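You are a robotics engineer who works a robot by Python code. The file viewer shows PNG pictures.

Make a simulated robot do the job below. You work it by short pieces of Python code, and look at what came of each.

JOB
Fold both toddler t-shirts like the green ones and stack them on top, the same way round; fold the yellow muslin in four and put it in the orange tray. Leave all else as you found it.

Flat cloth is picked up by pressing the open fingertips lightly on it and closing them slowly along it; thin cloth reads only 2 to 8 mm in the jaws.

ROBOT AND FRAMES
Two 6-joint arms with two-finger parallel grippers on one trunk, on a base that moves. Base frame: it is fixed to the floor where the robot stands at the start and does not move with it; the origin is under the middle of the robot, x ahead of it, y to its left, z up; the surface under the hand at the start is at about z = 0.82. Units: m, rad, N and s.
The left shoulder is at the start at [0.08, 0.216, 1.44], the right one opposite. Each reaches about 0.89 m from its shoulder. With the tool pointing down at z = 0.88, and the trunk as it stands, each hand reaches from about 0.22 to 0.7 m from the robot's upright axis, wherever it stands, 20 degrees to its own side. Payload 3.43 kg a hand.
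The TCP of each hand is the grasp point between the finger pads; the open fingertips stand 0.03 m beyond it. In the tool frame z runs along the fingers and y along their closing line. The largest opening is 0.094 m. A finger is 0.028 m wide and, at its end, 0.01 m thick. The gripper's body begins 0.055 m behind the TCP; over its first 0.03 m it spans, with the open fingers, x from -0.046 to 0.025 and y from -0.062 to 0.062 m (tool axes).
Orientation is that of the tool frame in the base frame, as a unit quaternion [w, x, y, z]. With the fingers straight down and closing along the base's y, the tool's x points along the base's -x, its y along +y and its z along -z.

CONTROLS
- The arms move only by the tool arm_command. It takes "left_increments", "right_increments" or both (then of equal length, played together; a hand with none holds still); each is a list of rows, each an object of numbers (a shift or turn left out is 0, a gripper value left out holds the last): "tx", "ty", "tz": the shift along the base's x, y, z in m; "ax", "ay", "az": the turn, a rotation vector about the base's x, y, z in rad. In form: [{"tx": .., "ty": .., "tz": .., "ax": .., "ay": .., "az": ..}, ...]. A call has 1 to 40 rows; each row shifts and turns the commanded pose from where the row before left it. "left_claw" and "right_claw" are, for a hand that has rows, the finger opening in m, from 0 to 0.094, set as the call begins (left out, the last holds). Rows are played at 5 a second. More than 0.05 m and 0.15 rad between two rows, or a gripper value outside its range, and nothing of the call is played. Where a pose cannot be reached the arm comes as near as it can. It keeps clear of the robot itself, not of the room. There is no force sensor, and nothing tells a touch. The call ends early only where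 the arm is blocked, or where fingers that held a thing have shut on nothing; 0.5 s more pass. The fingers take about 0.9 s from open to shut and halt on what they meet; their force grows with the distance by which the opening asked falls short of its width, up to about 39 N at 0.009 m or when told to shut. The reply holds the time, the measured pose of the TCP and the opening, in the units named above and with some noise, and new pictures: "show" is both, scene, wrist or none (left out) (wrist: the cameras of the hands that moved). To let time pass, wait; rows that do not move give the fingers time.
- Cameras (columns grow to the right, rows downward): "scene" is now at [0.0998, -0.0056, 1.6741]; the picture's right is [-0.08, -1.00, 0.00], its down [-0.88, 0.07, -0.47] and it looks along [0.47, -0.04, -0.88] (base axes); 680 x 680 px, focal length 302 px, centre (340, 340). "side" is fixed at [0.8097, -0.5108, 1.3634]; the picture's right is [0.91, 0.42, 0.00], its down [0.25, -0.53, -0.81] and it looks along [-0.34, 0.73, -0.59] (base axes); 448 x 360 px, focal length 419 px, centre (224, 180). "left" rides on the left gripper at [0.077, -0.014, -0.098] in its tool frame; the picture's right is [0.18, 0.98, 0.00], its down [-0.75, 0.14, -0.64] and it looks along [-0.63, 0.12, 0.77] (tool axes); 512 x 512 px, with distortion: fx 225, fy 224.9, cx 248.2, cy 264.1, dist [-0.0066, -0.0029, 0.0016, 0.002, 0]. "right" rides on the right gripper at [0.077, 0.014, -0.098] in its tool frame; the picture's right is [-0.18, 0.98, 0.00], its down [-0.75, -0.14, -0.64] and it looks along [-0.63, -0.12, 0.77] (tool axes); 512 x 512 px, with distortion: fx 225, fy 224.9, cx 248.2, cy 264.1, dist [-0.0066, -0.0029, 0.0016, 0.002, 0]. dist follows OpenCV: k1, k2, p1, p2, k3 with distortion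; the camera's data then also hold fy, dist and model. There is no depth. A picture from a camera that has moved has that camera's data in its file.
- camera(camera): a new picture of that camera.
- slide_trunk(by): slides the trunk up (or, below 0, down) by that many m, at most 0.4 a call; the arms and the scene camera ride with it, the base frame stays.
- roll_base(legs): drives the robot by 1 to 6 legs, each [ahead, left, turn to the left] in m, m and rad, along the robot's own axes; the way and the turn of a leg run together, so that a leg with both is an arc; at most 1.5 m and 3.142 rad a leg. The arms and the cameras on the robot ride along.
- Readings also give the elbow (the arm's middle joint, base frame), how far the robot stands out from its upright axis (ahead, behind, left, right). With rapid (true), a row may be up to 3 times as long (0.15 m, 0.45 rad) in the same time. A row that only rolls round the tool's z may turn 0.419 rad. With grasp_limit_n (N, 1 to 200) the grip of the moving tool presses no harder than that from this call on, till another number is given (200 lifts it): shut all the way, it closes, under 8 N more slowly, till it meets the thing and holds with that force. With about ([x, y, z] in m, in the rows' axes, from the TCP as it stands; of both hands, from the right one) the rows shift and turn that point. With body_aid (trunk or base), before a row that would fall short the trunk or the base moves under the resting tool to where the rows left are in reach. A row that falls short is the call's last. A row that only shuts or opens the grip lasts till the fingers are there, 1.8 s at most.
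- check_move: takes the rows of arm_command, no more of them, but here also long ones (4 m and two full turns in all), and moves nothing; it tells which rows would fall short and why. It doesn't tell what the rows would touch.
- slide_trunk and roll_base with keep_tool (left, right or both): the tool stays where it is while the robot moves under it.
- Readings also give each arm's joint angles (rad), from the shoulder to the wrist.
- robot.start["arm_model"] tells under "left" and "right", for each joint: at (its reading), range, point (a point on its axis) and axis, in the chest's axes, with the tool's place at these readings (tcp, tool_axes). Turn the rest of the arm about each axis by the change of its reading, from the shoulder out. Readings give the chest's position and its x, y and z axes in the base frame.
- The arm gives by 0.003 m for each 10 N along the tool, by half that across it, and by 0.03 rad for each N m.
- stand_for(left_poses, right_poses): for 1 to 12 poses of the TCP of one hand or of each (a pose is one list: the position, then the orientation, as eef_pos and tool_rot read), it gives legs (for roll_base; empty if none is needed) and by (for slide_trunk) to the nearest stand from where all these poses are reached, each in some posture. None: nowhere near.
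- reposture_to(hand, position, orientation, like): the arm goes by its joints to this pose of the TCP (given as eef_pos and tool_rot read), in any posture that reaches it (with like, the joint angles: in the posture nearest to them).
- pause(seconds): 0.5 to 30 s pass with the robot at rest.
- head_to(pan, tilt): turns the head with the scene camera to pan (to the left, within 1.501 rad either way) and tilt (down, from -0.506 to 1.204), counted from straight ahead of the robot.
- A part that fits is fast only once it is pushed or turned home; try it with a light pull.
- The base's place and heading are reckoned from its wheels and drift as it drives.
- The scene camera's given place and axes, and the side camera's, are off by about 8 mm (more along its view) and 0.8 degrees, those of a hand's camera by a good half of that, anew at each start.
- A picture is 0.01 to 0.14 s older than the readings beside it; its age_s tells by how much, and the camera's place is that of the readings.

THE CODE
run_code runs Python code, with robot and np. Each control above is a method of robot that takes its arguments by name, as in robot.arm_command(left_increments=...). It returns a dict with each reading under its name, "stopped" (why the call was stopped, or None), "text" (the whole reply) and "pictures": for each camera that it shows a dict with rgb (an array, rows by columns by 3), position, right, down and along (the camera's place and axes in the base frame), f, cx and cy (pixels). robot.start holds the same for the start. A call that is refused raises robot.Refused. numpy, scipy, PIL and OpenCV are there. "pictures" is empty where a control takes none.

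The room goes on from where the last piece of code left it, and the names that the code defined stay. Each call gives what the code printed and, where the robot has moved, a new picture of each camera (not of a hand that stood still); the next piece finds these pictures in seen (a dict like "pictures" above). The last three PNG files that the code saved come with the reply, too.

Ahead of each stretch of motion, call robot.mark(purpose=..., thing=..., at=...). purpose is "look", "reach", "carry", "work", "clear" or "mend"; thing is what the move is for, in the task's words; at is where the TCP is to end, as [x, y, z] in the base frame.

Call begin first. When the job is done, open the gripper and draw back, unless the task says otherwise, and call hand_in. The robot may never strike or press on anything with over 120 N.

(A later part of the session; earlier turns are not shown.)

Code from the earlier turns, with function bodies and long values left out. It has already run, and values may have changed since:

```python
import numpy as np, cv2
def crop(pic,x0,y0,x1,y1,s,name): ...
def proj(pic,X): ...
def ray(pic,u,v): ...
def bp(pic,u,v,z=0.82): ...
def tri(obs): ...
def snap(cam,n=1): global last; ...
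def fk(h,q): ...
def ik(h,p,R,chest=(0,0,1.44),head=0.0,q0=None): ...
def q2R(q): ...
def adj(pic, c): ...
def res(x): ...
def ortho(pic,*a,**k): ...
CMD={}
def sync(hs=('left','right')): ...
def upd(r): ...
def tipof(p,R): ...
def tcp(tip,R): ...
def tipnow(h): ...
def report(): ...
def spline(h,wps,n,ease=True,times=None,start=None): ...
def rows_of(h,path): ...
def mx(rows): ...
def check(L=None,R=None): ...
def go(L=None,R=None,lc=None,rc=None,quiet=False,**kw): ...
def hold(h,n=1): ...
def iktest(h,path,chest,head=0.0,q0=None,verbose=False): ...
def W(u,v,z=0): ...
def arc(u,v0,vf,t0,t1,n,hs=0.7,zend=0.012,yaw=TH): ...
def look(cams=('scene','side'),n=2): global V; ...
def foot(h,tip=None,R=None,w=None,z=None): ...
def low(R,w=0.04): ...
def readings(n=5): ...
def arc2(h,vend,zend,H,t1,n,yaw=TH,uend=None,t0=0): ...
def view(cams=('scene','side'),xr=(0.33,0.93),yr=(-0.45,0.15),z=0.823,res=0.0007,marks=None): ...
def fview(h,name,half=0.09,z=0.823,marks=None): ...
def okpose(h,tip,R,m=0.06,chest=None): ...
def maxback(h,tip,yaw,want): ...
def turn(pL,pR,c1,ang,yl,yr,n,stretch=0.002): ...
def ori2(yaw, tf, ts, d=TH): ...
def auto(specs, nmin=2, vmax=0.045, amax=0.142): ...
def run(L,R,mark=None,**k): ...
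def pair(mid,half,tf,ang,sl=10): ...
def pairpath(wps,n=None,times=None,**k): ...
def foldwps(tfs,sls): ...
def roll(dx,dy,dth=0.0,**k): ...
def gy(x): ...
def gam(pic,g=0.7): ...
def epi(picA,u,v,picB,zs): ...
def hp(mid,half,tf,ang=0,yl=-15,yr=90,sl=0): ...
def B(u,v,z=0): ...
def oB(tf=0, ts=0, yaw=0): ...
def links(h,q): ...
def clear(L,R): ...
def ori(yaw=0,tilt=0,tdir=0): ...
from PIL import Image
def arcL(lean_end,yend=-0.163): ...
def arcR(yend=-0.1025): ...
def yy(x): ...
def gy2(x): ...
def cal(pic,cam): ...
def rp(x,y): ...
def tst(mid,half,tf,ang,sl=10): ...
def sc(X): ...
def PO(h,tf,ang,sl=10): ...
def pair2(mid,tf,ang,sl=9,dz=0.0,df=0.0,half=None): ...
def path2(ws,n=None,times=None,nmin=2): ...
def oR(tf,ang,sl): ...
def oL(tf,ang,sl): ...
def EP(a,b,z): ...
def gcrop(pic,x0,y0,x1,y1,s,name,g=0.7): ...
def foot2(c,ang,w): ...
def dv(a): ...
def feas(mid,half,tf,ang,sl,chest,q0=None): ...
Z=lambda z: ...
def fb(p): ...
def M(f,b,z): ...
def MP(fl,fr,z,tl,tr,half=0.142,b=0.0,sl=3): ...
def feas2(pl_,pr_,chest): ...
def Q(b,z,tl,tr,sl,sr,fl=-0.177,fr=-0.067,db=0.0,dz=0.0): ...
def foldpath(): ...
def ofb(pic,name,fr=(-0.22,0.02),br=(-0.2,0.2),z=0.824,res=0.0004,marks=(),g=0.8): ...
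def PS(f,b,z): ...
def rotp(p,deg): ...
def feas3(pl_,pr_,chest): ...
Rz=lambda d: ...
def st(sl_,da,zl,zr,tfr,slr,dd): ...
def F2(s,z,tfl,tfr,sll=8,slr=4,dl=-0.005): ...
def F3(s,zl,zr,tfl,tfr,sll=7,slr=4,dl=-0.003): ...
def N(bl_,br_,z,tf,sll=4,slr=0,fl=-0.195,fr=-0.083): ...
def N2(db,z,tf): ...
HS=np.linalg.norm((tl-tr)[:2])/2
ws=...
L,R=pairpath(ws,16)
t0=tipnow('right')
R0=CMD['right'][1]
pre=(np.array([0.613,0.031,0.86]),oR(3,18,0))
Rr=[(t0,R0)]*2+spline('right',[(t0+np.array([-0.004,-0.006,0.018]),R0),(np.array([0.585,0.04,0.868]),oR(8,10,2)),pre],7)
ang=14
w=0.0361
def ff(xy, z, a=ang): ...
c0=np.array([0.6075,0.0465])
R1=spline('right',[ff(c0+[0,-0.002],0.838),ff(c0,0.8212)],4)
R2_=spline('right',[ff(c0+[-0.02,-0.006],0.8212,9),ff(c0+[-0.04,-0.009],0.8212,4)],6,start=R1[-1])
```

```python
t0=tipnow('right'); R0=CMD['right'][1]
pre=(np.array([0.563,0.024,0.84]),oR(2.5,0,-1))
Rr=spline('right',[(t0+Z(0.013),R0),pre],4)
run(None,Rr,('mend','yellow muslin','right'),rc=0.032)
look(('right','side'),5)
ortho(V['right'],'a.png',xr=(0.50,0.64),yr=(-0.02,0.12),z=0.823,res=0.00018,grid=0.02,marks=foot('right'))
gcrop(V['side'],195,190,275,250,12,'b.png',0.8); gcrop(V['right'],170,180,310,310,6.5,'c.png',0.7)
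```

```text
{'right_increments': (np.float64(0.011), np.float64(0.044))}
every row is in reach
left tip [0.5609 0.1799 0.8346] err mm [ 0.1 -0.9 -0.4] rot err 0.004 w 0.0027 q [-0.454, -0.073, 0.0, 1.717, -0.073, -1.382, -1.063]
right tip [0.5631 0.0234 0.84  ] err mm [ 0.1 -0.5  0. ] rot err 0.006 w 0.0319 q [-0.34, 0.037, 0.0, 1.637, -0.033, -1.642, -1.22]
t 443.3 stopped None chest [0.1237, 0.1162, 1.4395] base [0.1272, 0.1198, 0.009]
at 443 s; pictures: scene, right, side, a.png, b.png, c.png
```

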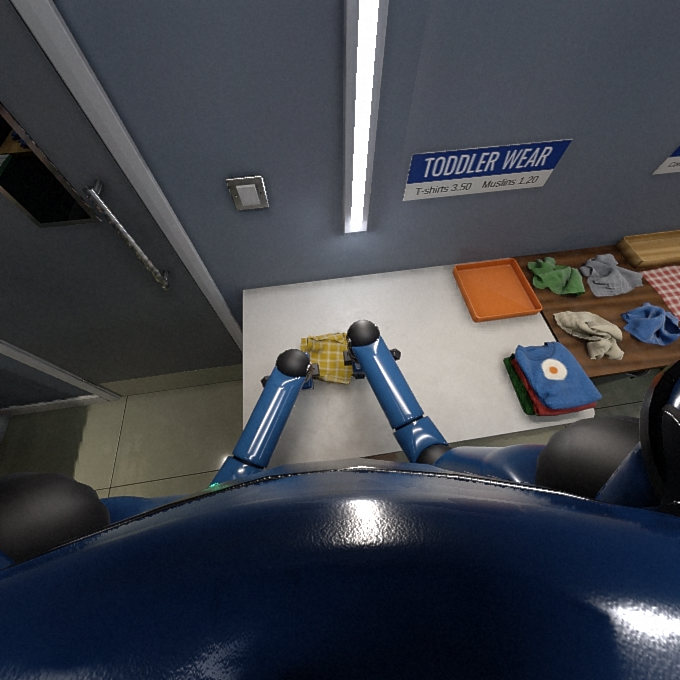

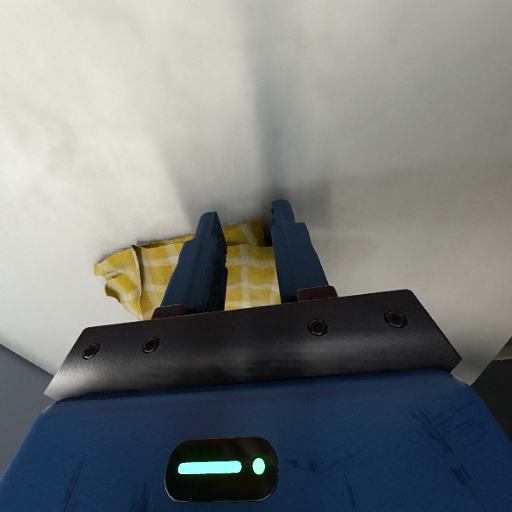

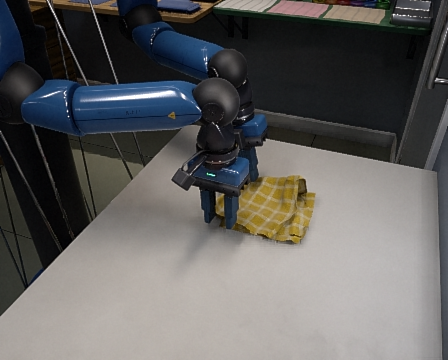

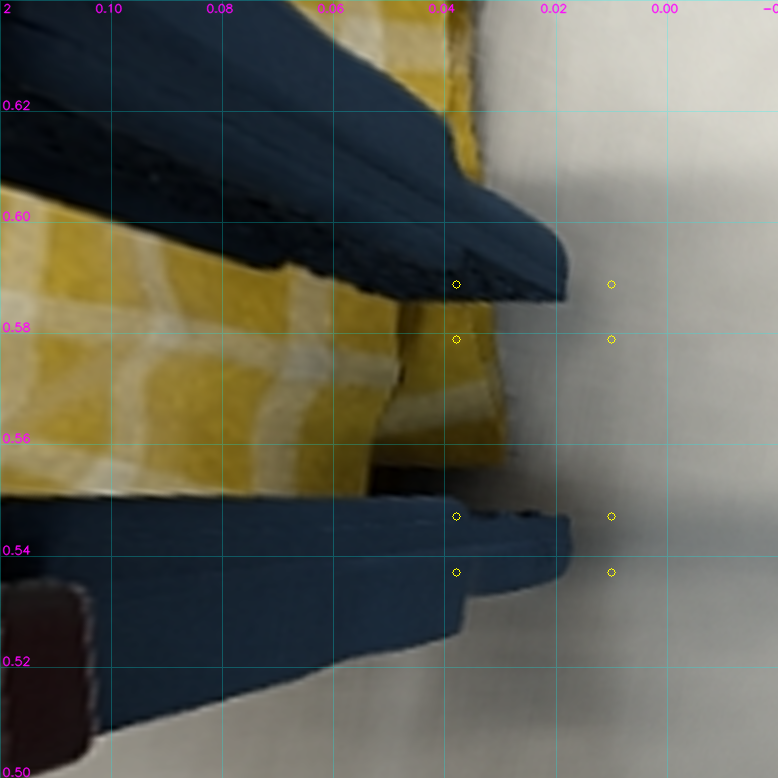

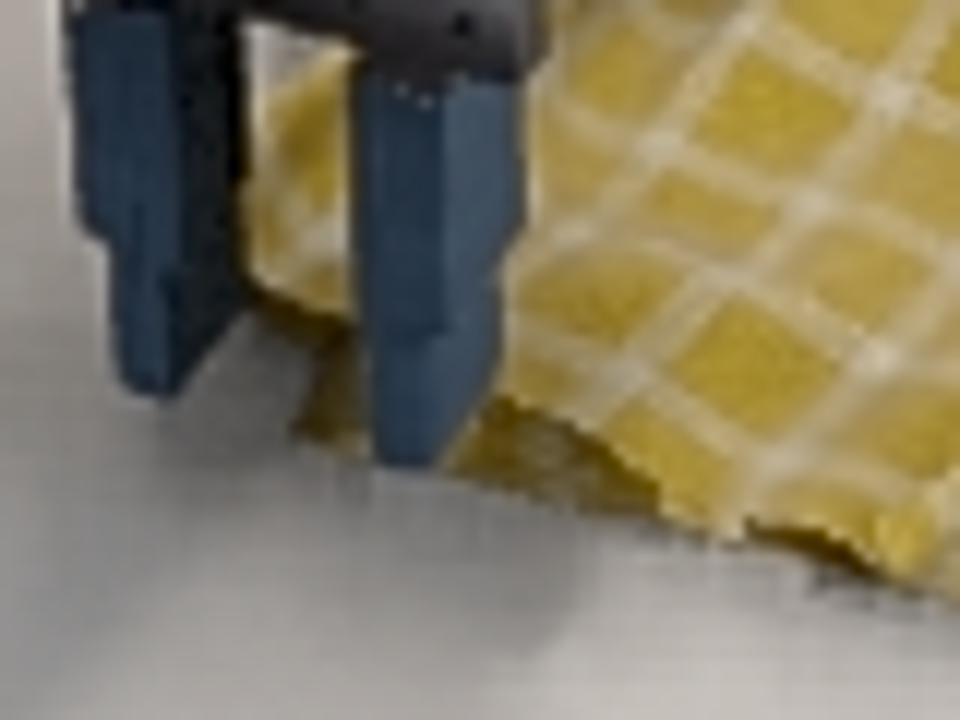

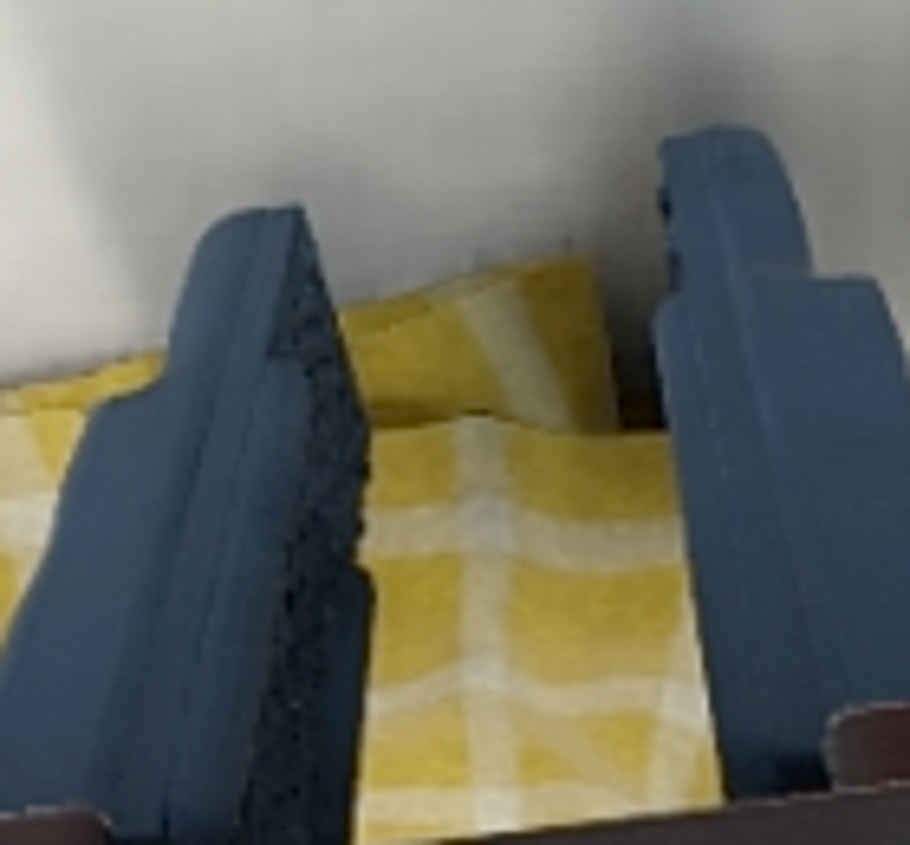

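```python
RP=oR(2.6,0,-0.5)
Rr=spline('right',[(np.array([0.566,0.0235,0.827]),RP),(np.array([0.566,0.031,0.826]),RP),(np.array([0.566,0.0315,0.8182]),RP)],7,times=[1,2,3])
run(None,Rr,('mend','yellow muslin','right'))
run(None,spline('right',[(np.array([0.574,0.0315,0.8182]),oR(4.5,0,-0.5))],2),('mend','yellow muslin','right'),rc=0.016)
look(('right',),4); gcrop(V['right'],170,180,310,310,6.5,'c.png',0.7)
run(None,spline('right',[(np.array([0.579,0.0315,0.819]),oR(5,0,0))],4),('mend','yellow muslin','right'),rc=0.0)
look(('right','side'),5)
gcrop(V['side'],195,190,275,250,12,'b.png',0.8); gcrop(V['right'],170,180,310,310,6.5,'a.png',0.7)
```

```text
{'right_increments': (np.float64(0.006), np.float64(0.004))}
every row is in reach
left tip [0.5602 0.1797 0.835 ] err mm [-0.6 -1.1 -0. ] rot err 0.005 w 0.0027 q [-0.454, -0.073, 0.0, 1.716, -0.073, -1.382, -1.063]
right tip [0.5661 0.0314 0.8209] err mm [ 0.1 -0.1  2.7] rot err 0.004 w 0.0319 q [-0.353, 0.054, 0.0, 1.557, -0.024, -1.573, -1.206]
t 445.0 stopped None chest [0.1225, 0.116, 1.4396] base [0.1272, 0.1197, 0.009]
{'right_increments': (np.float64(0.004), np.float64(0.017))}
every row is in reach
left tip [0.5601 0.1798 0.8349] err mm [-0.7 -1.  -0.1] rot err 0.004 w 0.0027 q [-0.454, -0.073, 0.0, 1.716, -0.073, -1.382, -1.063]
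right tip [0.5729 0.0316 0.821 ] err mm [-0.8 -0.1  2.8] rot err 0.01 w 0.0167 q [-0.349, 0.054, 0.0, 1.557, -0.028, -1.545, -1.216]
t 446.0 stopped None chest [0.1223, 0.1161, 1.4395] base [0.1273, 0.1197, 0.009]
{'right_increments': (np.float64(0.001), np.float64(0.004))}
every row is in reach
left tip [0.5604 0.1798 0.8349] err mm [-0.4 -1.  -0.1] rot err 0.004 w 0.0027 q [-0.454, -0.073, 0.0, 1.717, -0.073, -1.382, -1.063]
right tip [0.5793 0.0315 0.8211] err mm [ 0.3 -0.1  2.1] rot err 0.003 w 0.0038 q [-0.342, 0.059, 0.0, 1.55, -0.028, -1.527, -1.222]
t 447.1 stopped None chest [0.1228, 0.1161, 1.4395] base [0.1272, 0.1198, 0.009]
at 447 s; pictures: scene, right, side, c.png, b.png, a.png
```

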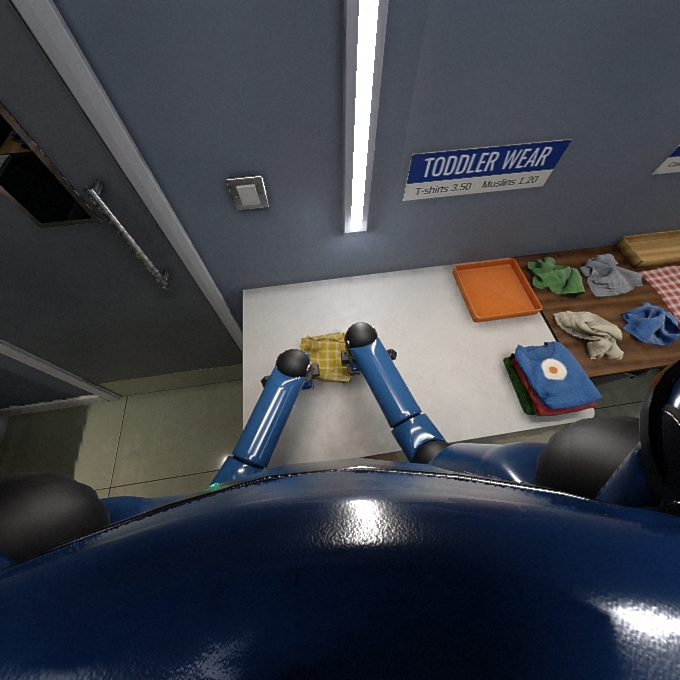

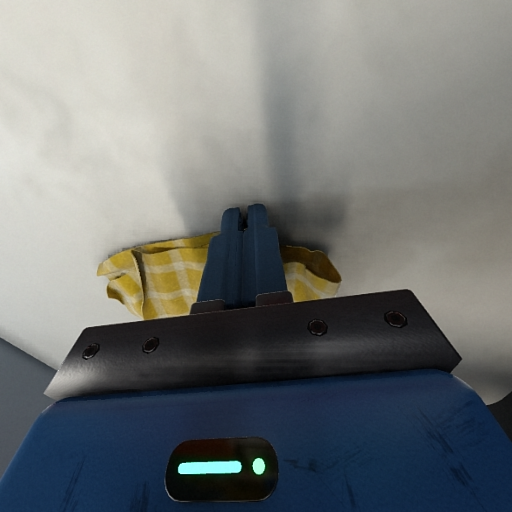

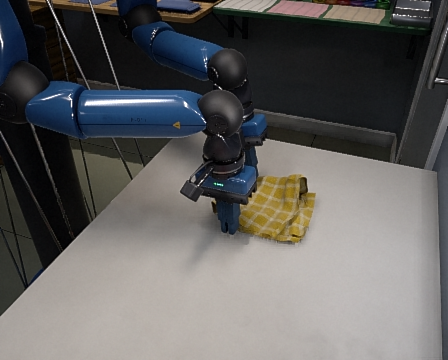

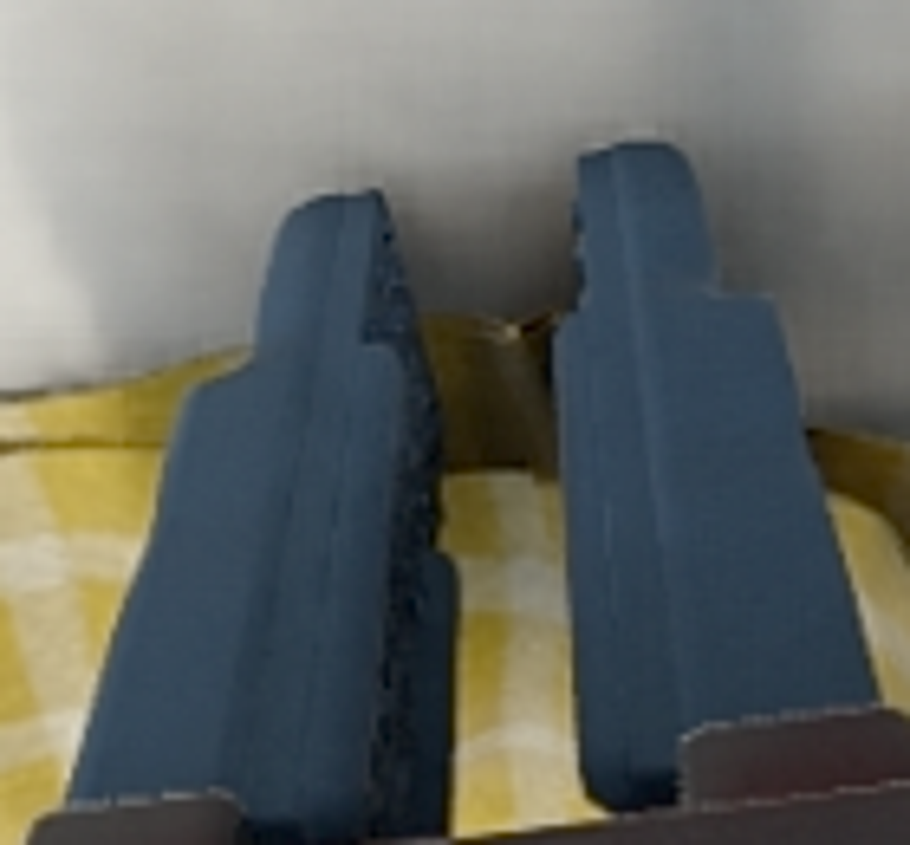

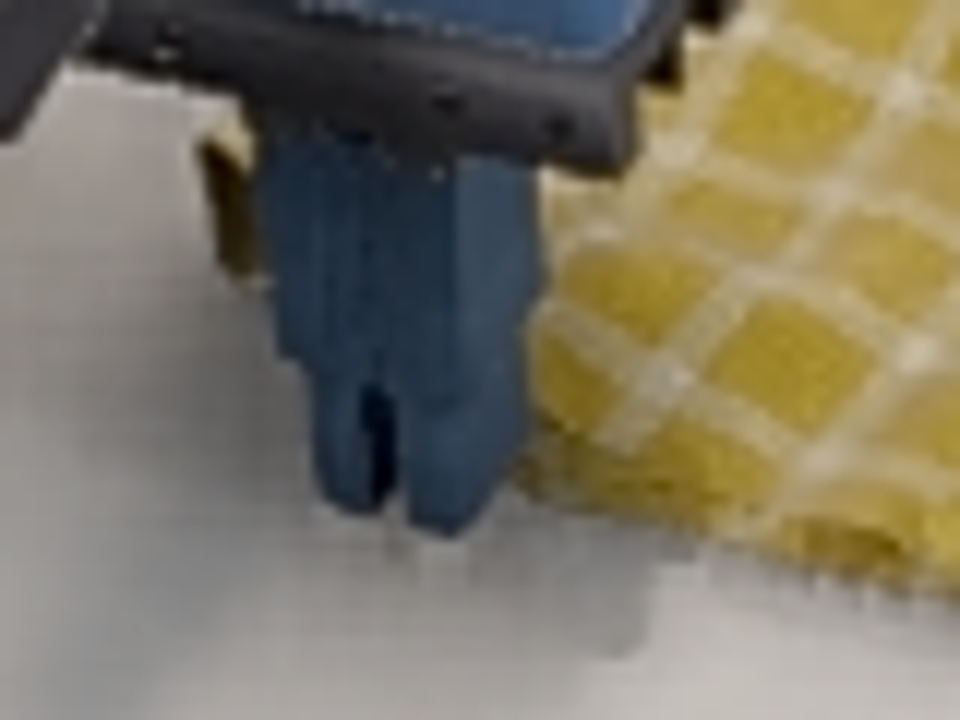

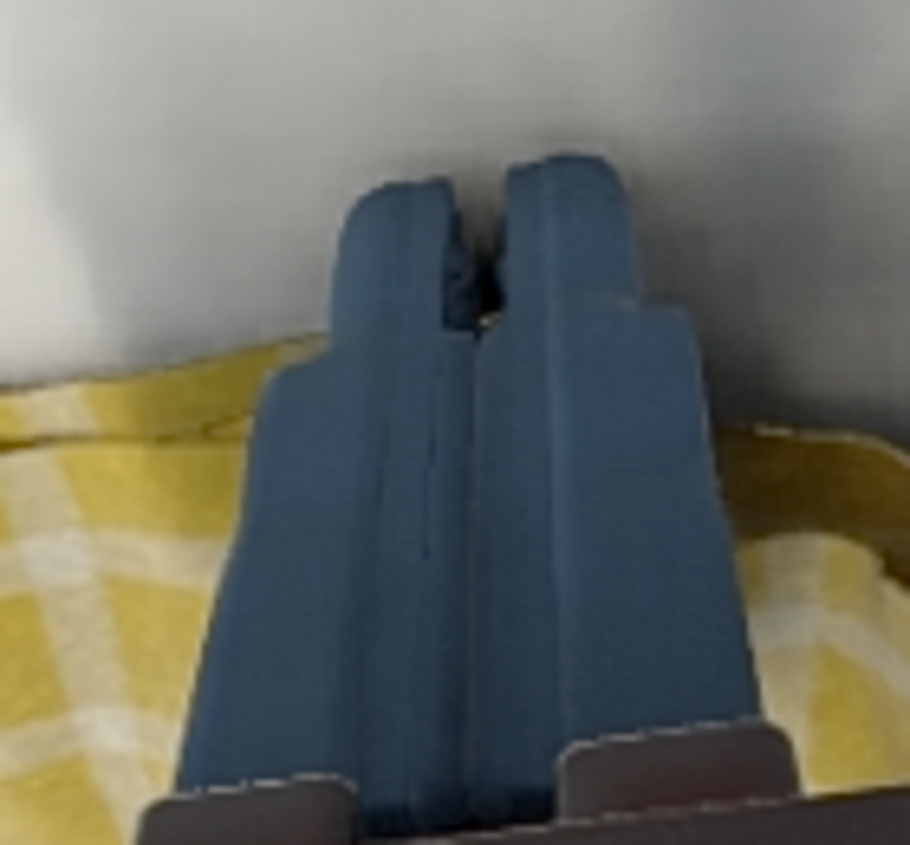

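```python
tl=tipnow('left'); tr=tipnow('right'); mid0=(tl+tr)/2; HS=np.linalg.norm((tl-tr)[:2])/2; print(mid0,HS)
def PP(x,y,z,tf,ang=5,sll=2,slr=7,half=None,dz=0.0):
    half=HS if half is None else half; n=dv(ang+90); c=np.array([x,y,z])
    return (c+half*n+Z(dz),oL(tf,ang,sll)),(c-half*n-Z(dz),oR(tf,ang,slr))
ws=[PP(mid0[0]+0.004,mid0[1],0.86,13,6.5,3,3),PP(0.61,0.11,0.93,20,6),PP(0.68,0.115,0.995,27,5),PP(0.75,0.118,1.04,31,4)]
L=spline('left',[w[0] for w in ws],14); R=spline('right',[w[1] for w in ws],14)
print(clear(L,R).min())
run(L,R,('carry','yellow muslin'))
look(('right','left','side','scene'),5)
gcrop(V['side'],300,85,410,245,6,'b.png',0.8); gcrop(V['scene'],275,250,365,335,10,'c.png',0.7)
Image.fromarray(np.hstack([V['left']['rgb'][70:330,100:360],V['right']['rgb'][70:330,150:410]])).resize((1664,832),Image.BICUBIC).save('a.png')
```

```text
[0.56987064 0.10620125 0.827     ] 0.07525703433211633
0.065
{'left_increments': (np.float64(0.025), np.float64(0.036)), 'right_increments': (np.float64(0.028), np.float64(0.067))}
every row is in reach
left tip [0.7444 0.1923 1.0398] err mm [-0.4 -0.7 -0.2] rot err 0.004 w 0.0027 q [-0.328, 0.332, 0.0, 1.782, -0.161, -1.59, -1.241]
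right tip [0.7553 0.0422 1.0401] err mm [ 0.1 -0.7  0.1] rot err 0.002 w 0.0034 q [-0.227, 0.332, 0.0, 1.778, 0.035, -1.557, -1.431]
t 450.5 stopped None chest [0.1233, 0.1161, 1.4395] base [0.1272, 0.1198, 0.009]
at 451 s; pictures: scene, right, left, side, b.png, c.png, a.png
```

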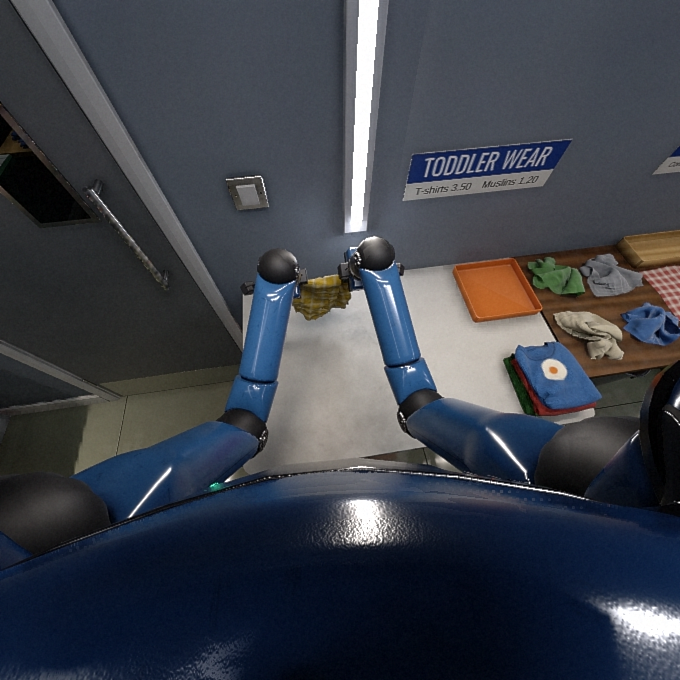

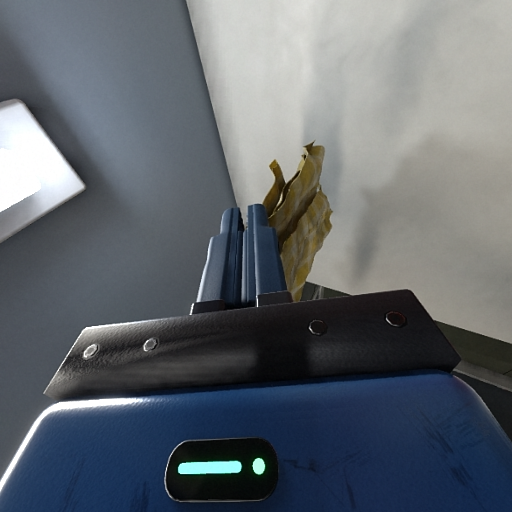

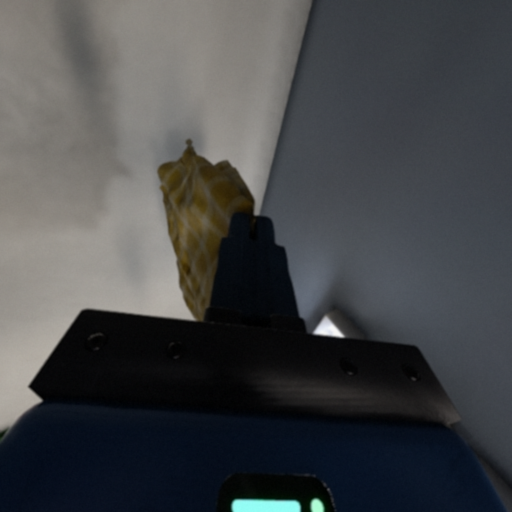

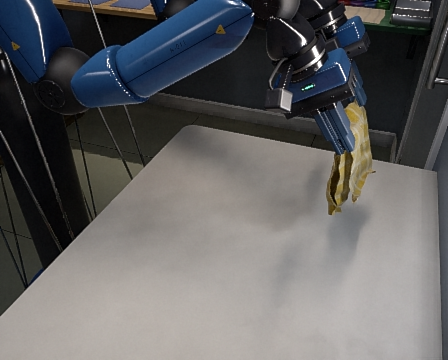

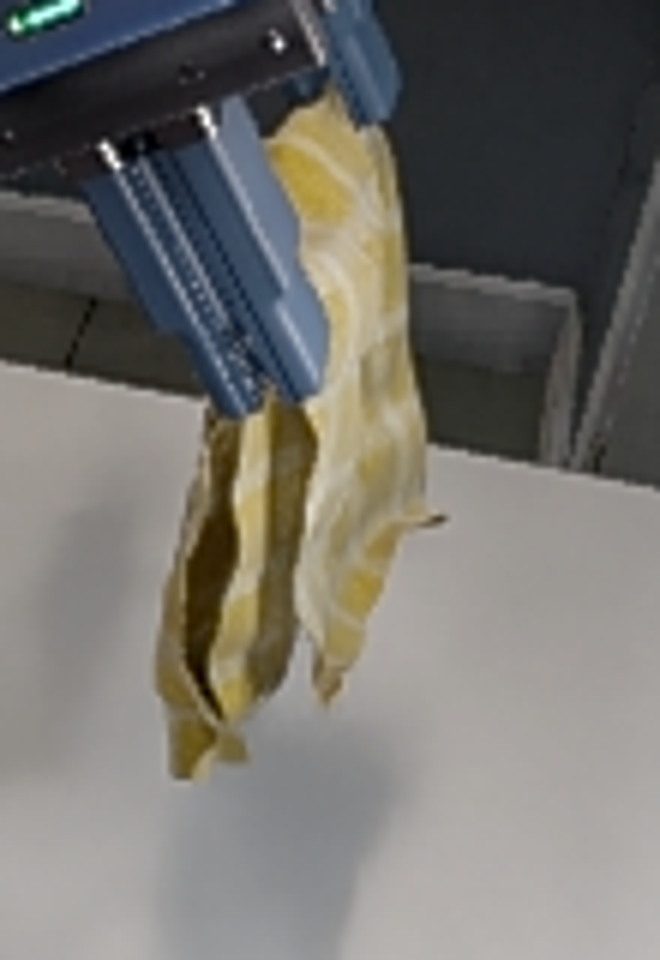

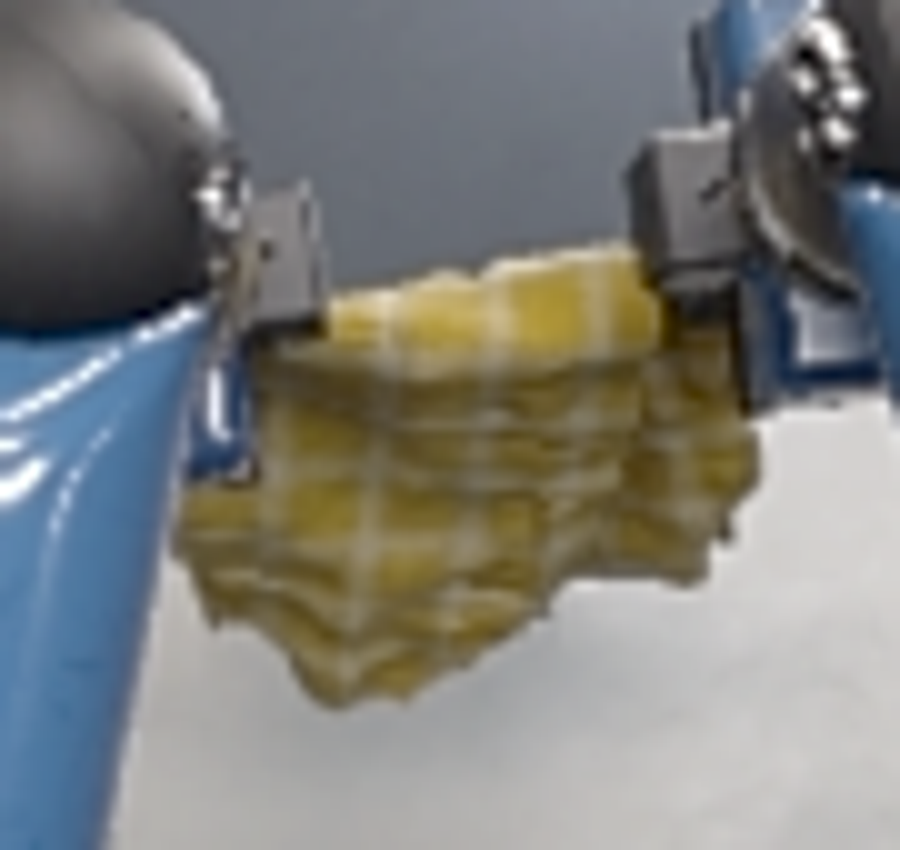

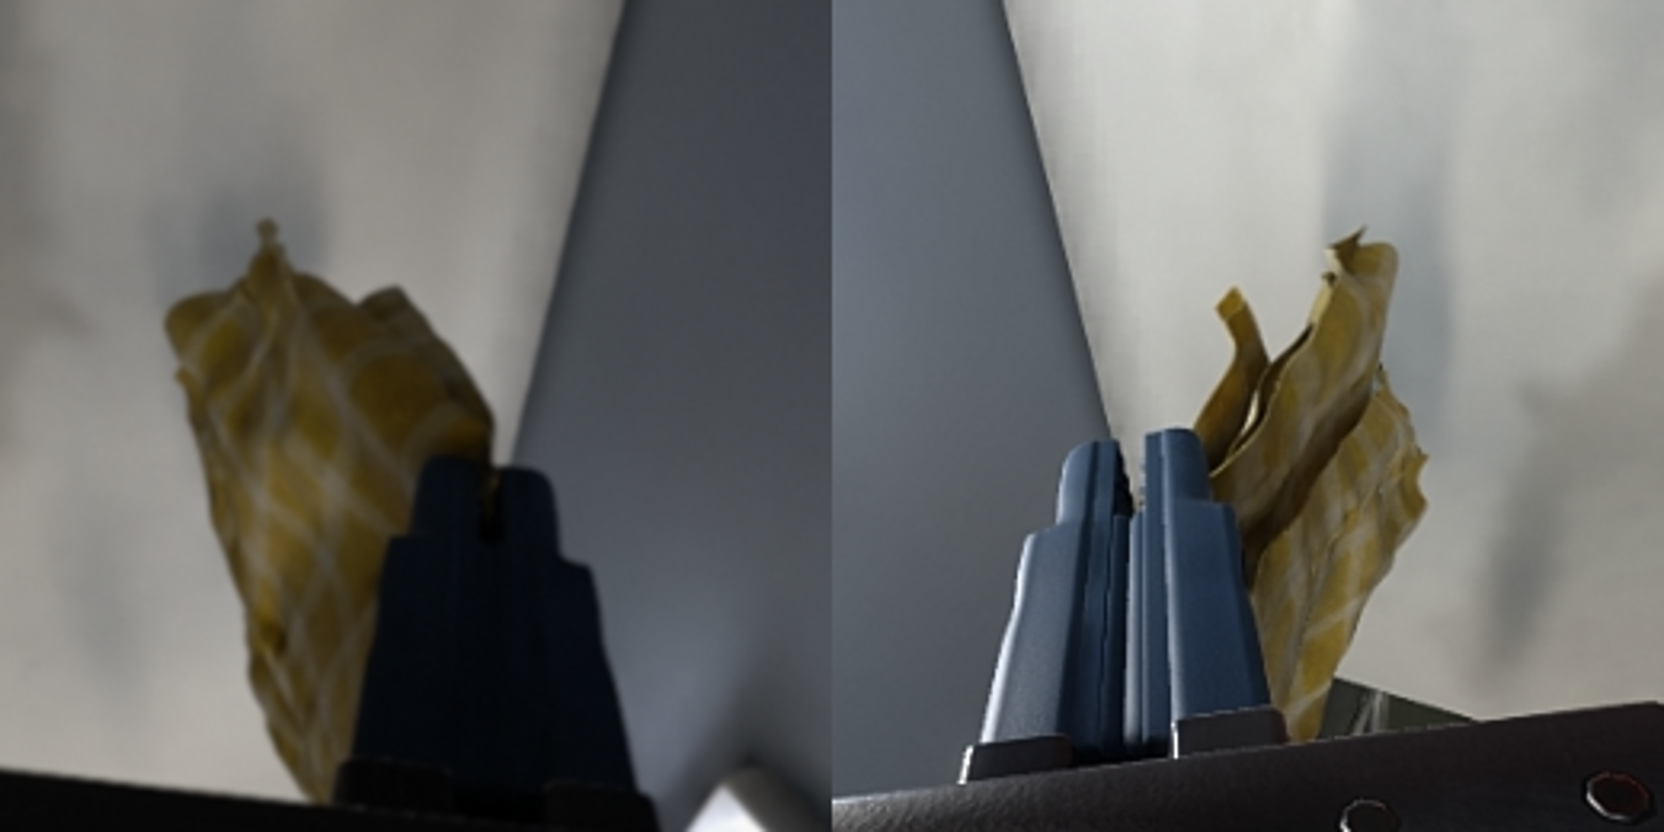

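```python
S=V['side'];Rw=V['right'];C=V['scene'];Lw=V['left']
print('outer top corner',tri([(Rw,275.9,160.6),(S,354.2,202.5)]))
print('inner a',tri([(Rw,315,141.9),(S,340.5,210.8)]))
print('inner b',tri([(Rw,324.4,148.1),(S,330,214.7)]), tri([(Rw,324.4,148.1),(C,345.3,308)]))
print('outer bottom',tri([(Rw,321.3,185.6),(C,329.8,311.5)]),tri([(Rw,335.3,213.8),(C,315.5,320)]))
print('nose ends',tri([(Lw,183.4,139),(C,296.6,312.7)]),tri([(Lw,183.4,139),(S,374,171.6)]))
gcrop(Rw,245,130,350,290,6,'a.png',0.6); gcrop(Lw,140,125,270,330,4.8,'b.png',0.5)
# near face as seen on the hanging plane
def vplane(pic,name,x0=0.752,yr=(0.0,0.24),zr=(0.86,1.1),res=0.0003):
    import cv2
    ys=np.arange(yr[1],yr[0],-res); zs=np.arange(zr[1],zr[0],-res); Y,Zz=np.meshgrid(ys,zs)
    Pw=np.stack([x0-(Y-0.118)*np.tan(np.radians(4)),Y,Zz],-1); d=Pw-pic['position']
    x=(d@pic['right'])/(d@pic['along']); y=(d@pic['down'])/(d@pic['along'])
    im=cv2.remap(pic['rgb'],(pic['f']*x+pic['cx']-0.5).astype(np.float32),(pic['f']*y+pic['cy']-0.5).astype(np.float32),cv2.INTER_CUBIC)
    Image.fromarray((255*(im/255.0)**0.6).astype(np.uint8)).save(name)
vplane(C,'c.png')
```

```text
outer top corner (array([0.7836287 , 0.05057152, 0.93996023]), [0.0004487829144116103, 0.00044878291441157196])
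inner a (array([0.76091723, 0.04388973, 0.91722492]), [0.00706684745266215, 0.007066847452662014])
inner b (array([0.75026868, 0.05238024, 0.90081577]), [0.0011509476656345143, 0.0011509476656343352]) (array([0.74720211, 0.04873199, 0.90636856]), [0.0007382581125995169, 0.0007382581125994608])
outer bottom (array([0.74892235, 0.09735563, 0.89083848]), [0.0011052275407352251, 0.0011052275407356475]) (array([0.73021484, 0.14386813, 0.87555823]), [0.0005484085011494559, 0.0005484085011494078])
nose ends (array([0.75727514, 0.20286539, 0.88022322]), [0.0015993661255530947, 0.0015993661255529982]) (array([0.77577327, 0.21001603, 0.89217058]), [0.023229769107248614, 0.023229769107248853])
at 451 s; pictures: a.png, b.png, c.png
```

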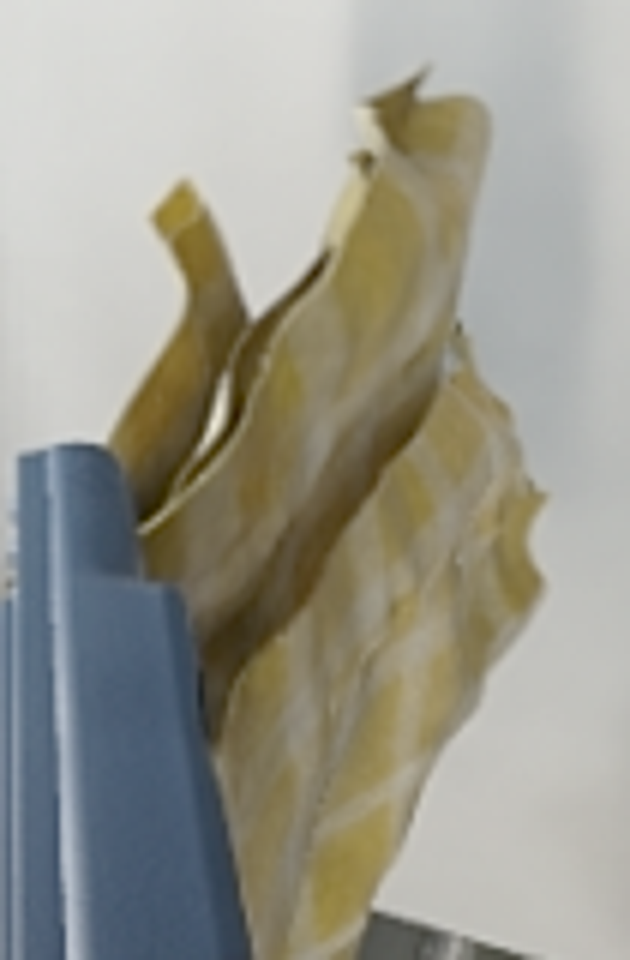

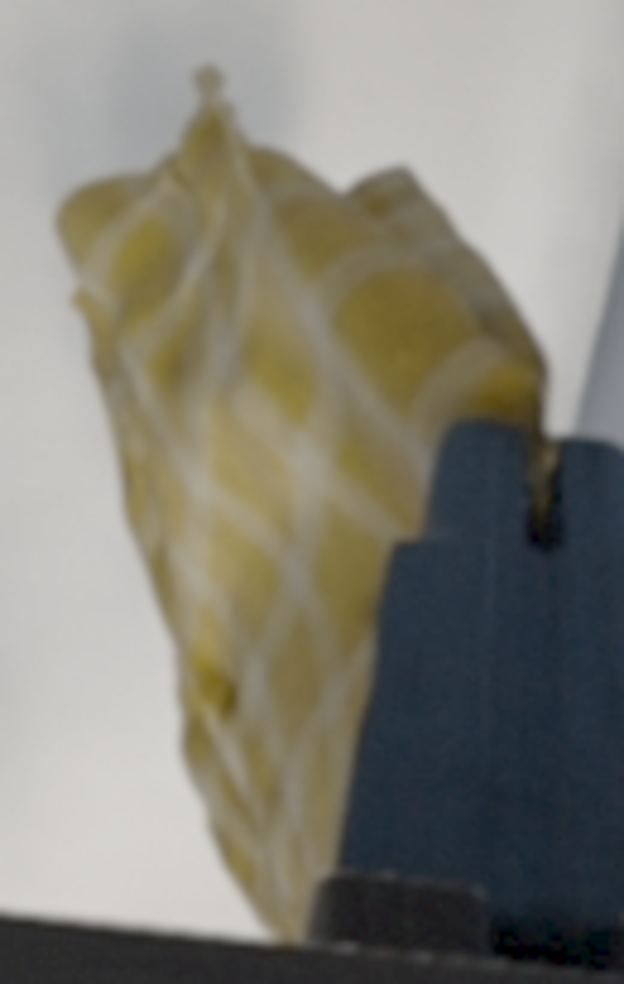

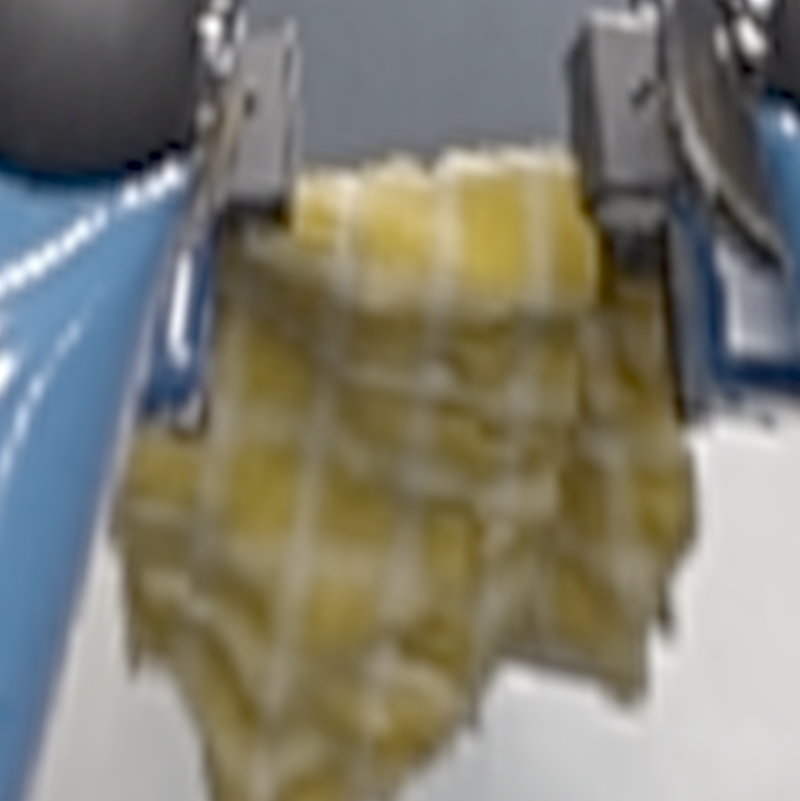

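```python
w=PP(0.785,0.118,1.065,34,4,2,6)
L=spline('left',[w[0]],3); R=spline('right',[w[1]],3)
run(L,R,('carry','yellow muslin'))
robot.mark(purpose='carry',thing='yellow muslin',at=[0.79,-0.405,1.09])
roll(0.025,-0.60)
look(('scene','left','right'),4)
ortho(V['scene'],'a.png',xr=(0.62,1.02),yr=(-0.70,-0.30),z=0.858,res=0.0005,grid=0.05,marks=foot('left')+foot('right'))
ortho(V['left'],'b.png',xr=(0.62,1.02),yr=(-0.70,-0.30),z=0.858,res=0.0005,grid=0.05,marks=foot('left')+foot('right'))
ortho(V['right'],'c.png',xr=(0.62,1.02),yr=(-0.70,-0.30),z=0.858,res=0.0005,grid=0.05,marks=foot('left')+foot('right'))
```

```text
{'left_increments': (np.float64(0.017), np.float64(0.021)), 'right_increments': (np.float64(0.017), np.float64(0.023))}
every row is in reach
left tip [0.7802 0.1923 1.0647] err mm [ 0.3 -0.7 -0.4] rot err 0.006 w 0.0027 q [-0.316, 0.41, 0.0, 1.719, -0.175, -1.553, -1.257]
right tip [0.7903 0.0423 1.0651] err mm [ 0.1 -0.7  0.1] rot err 0.006 w 0.0034 q [-0.222, 0.41, 0.0, 1.717, 0.017, -1.524, -1.435]
t 452.7 stopped None chest [0.1238, 0.1161, 1.4395] base [0.1273, 0.1198, 0.009]
left tip [ 0.8071 -0.4186  1.0652] err mm [0. 0. 0.] rot err 0.0 w 0.0027 q [-0.316, 0.412, 0.0, 1.719, -0.176, -1.555, -1.257]
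right tip [ 0.8179 -0.5681  1.065 ] err mm [0. 0. 0.] rot err 0.0 w 0.0034 q [-0.223, 0.414, 0.0, 1.714, 0.012, -1.524, -1.436]
t 456.9 stopped None chest [0.1508, -0.4953, 1.4395] base [0.149, -0.4976, 0.01]
at 457 s; pictures: scene, right, left, side, a.png, b.png, c.png
```

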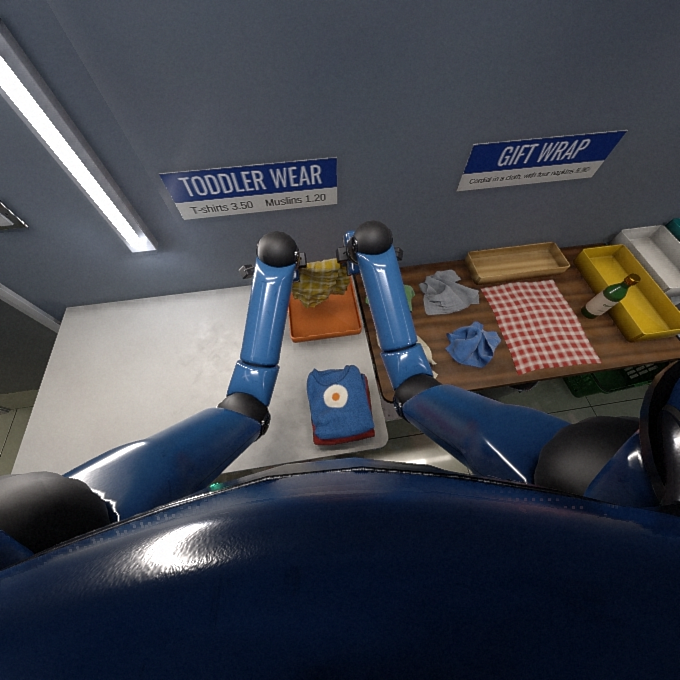

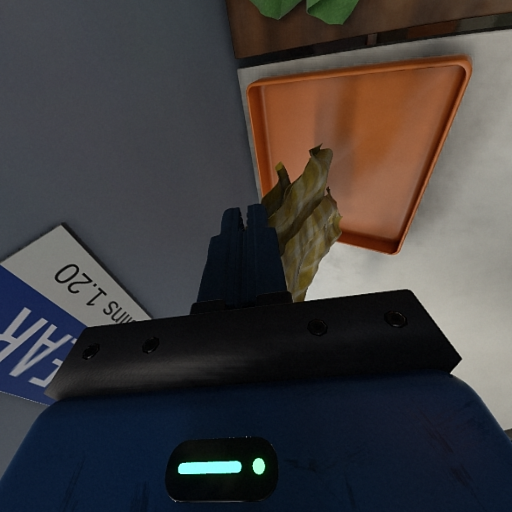

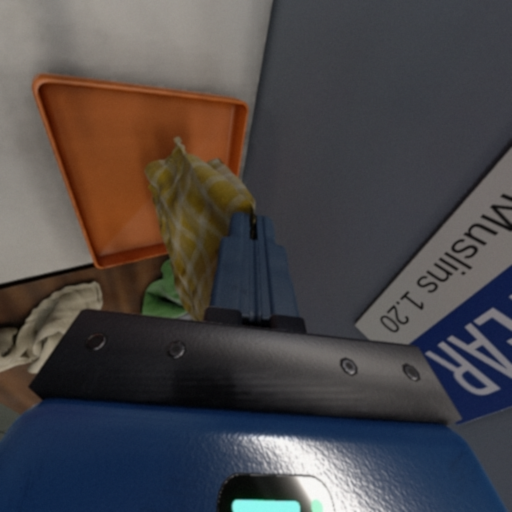

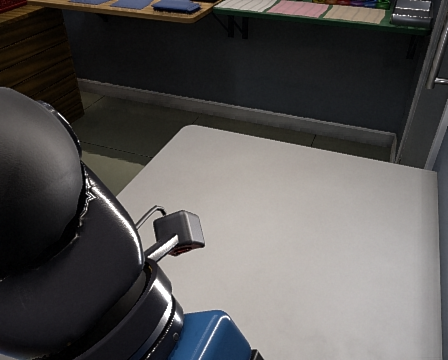

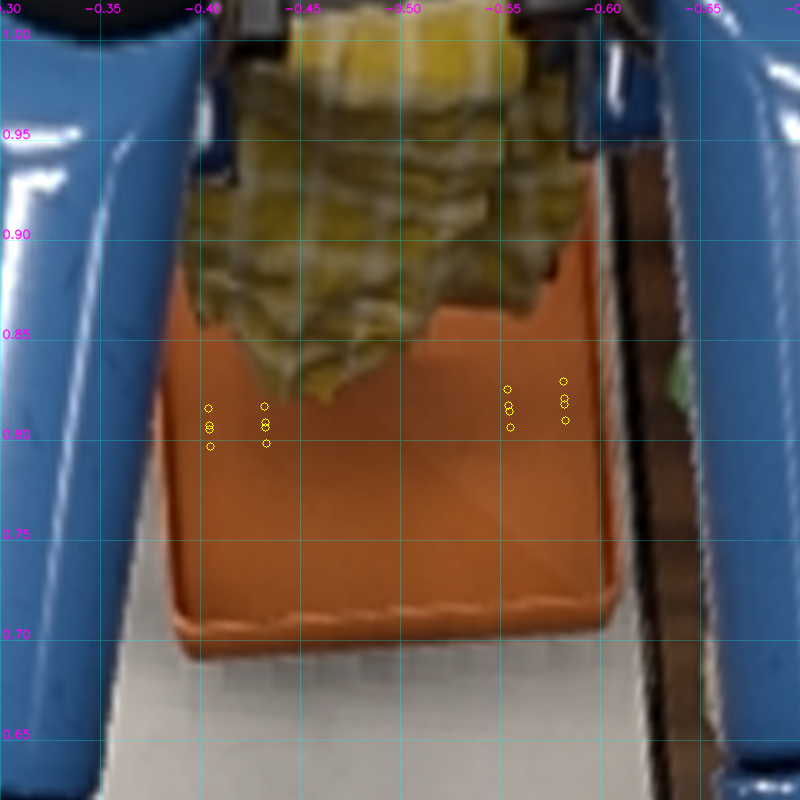

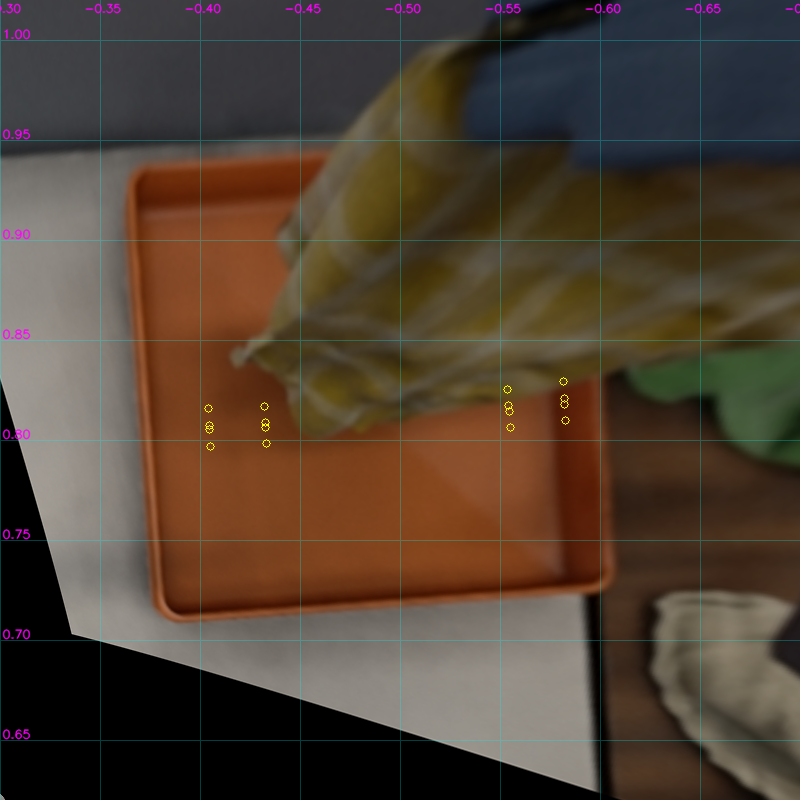

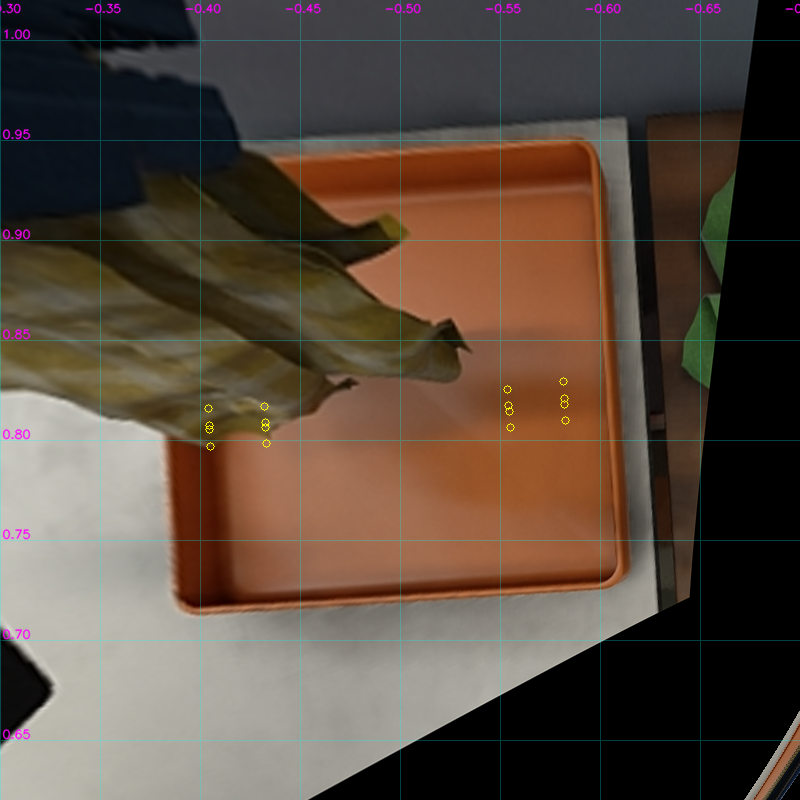

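```python
import inspect
look(['scene','left','right','side'],1)
for k in V: print(k, np.round(V[k]['position'],3), np.round(V[k]['along'],2))
from PIL import Image
for k in ['scene','left','right']:
    Image.fromarray(V[k]['rgb']).save(f'{k}_now.png')
print(tipnow('left'),tipnow('right'))
```

```text
scene [ 0.247 -0.502  1.683] [ 0.47 -0.04 -0.88]
left [ 0.721 -0.341  1.159] [ 0.56 -0.62 -0.55]
right [ 0.747 -0.657  1.155] [ 0.44  0.74 -0.51]
side [ 0.811 -0.496  1.357] [-0.34  0.73 -0.59]
[ 0.80710362 -0.41859589  1.06521642] [ 0.8178514  -0.5681108   1.06498251]
at 457 s; pictures: scene_now.png, left_now.png, right_now.png
```

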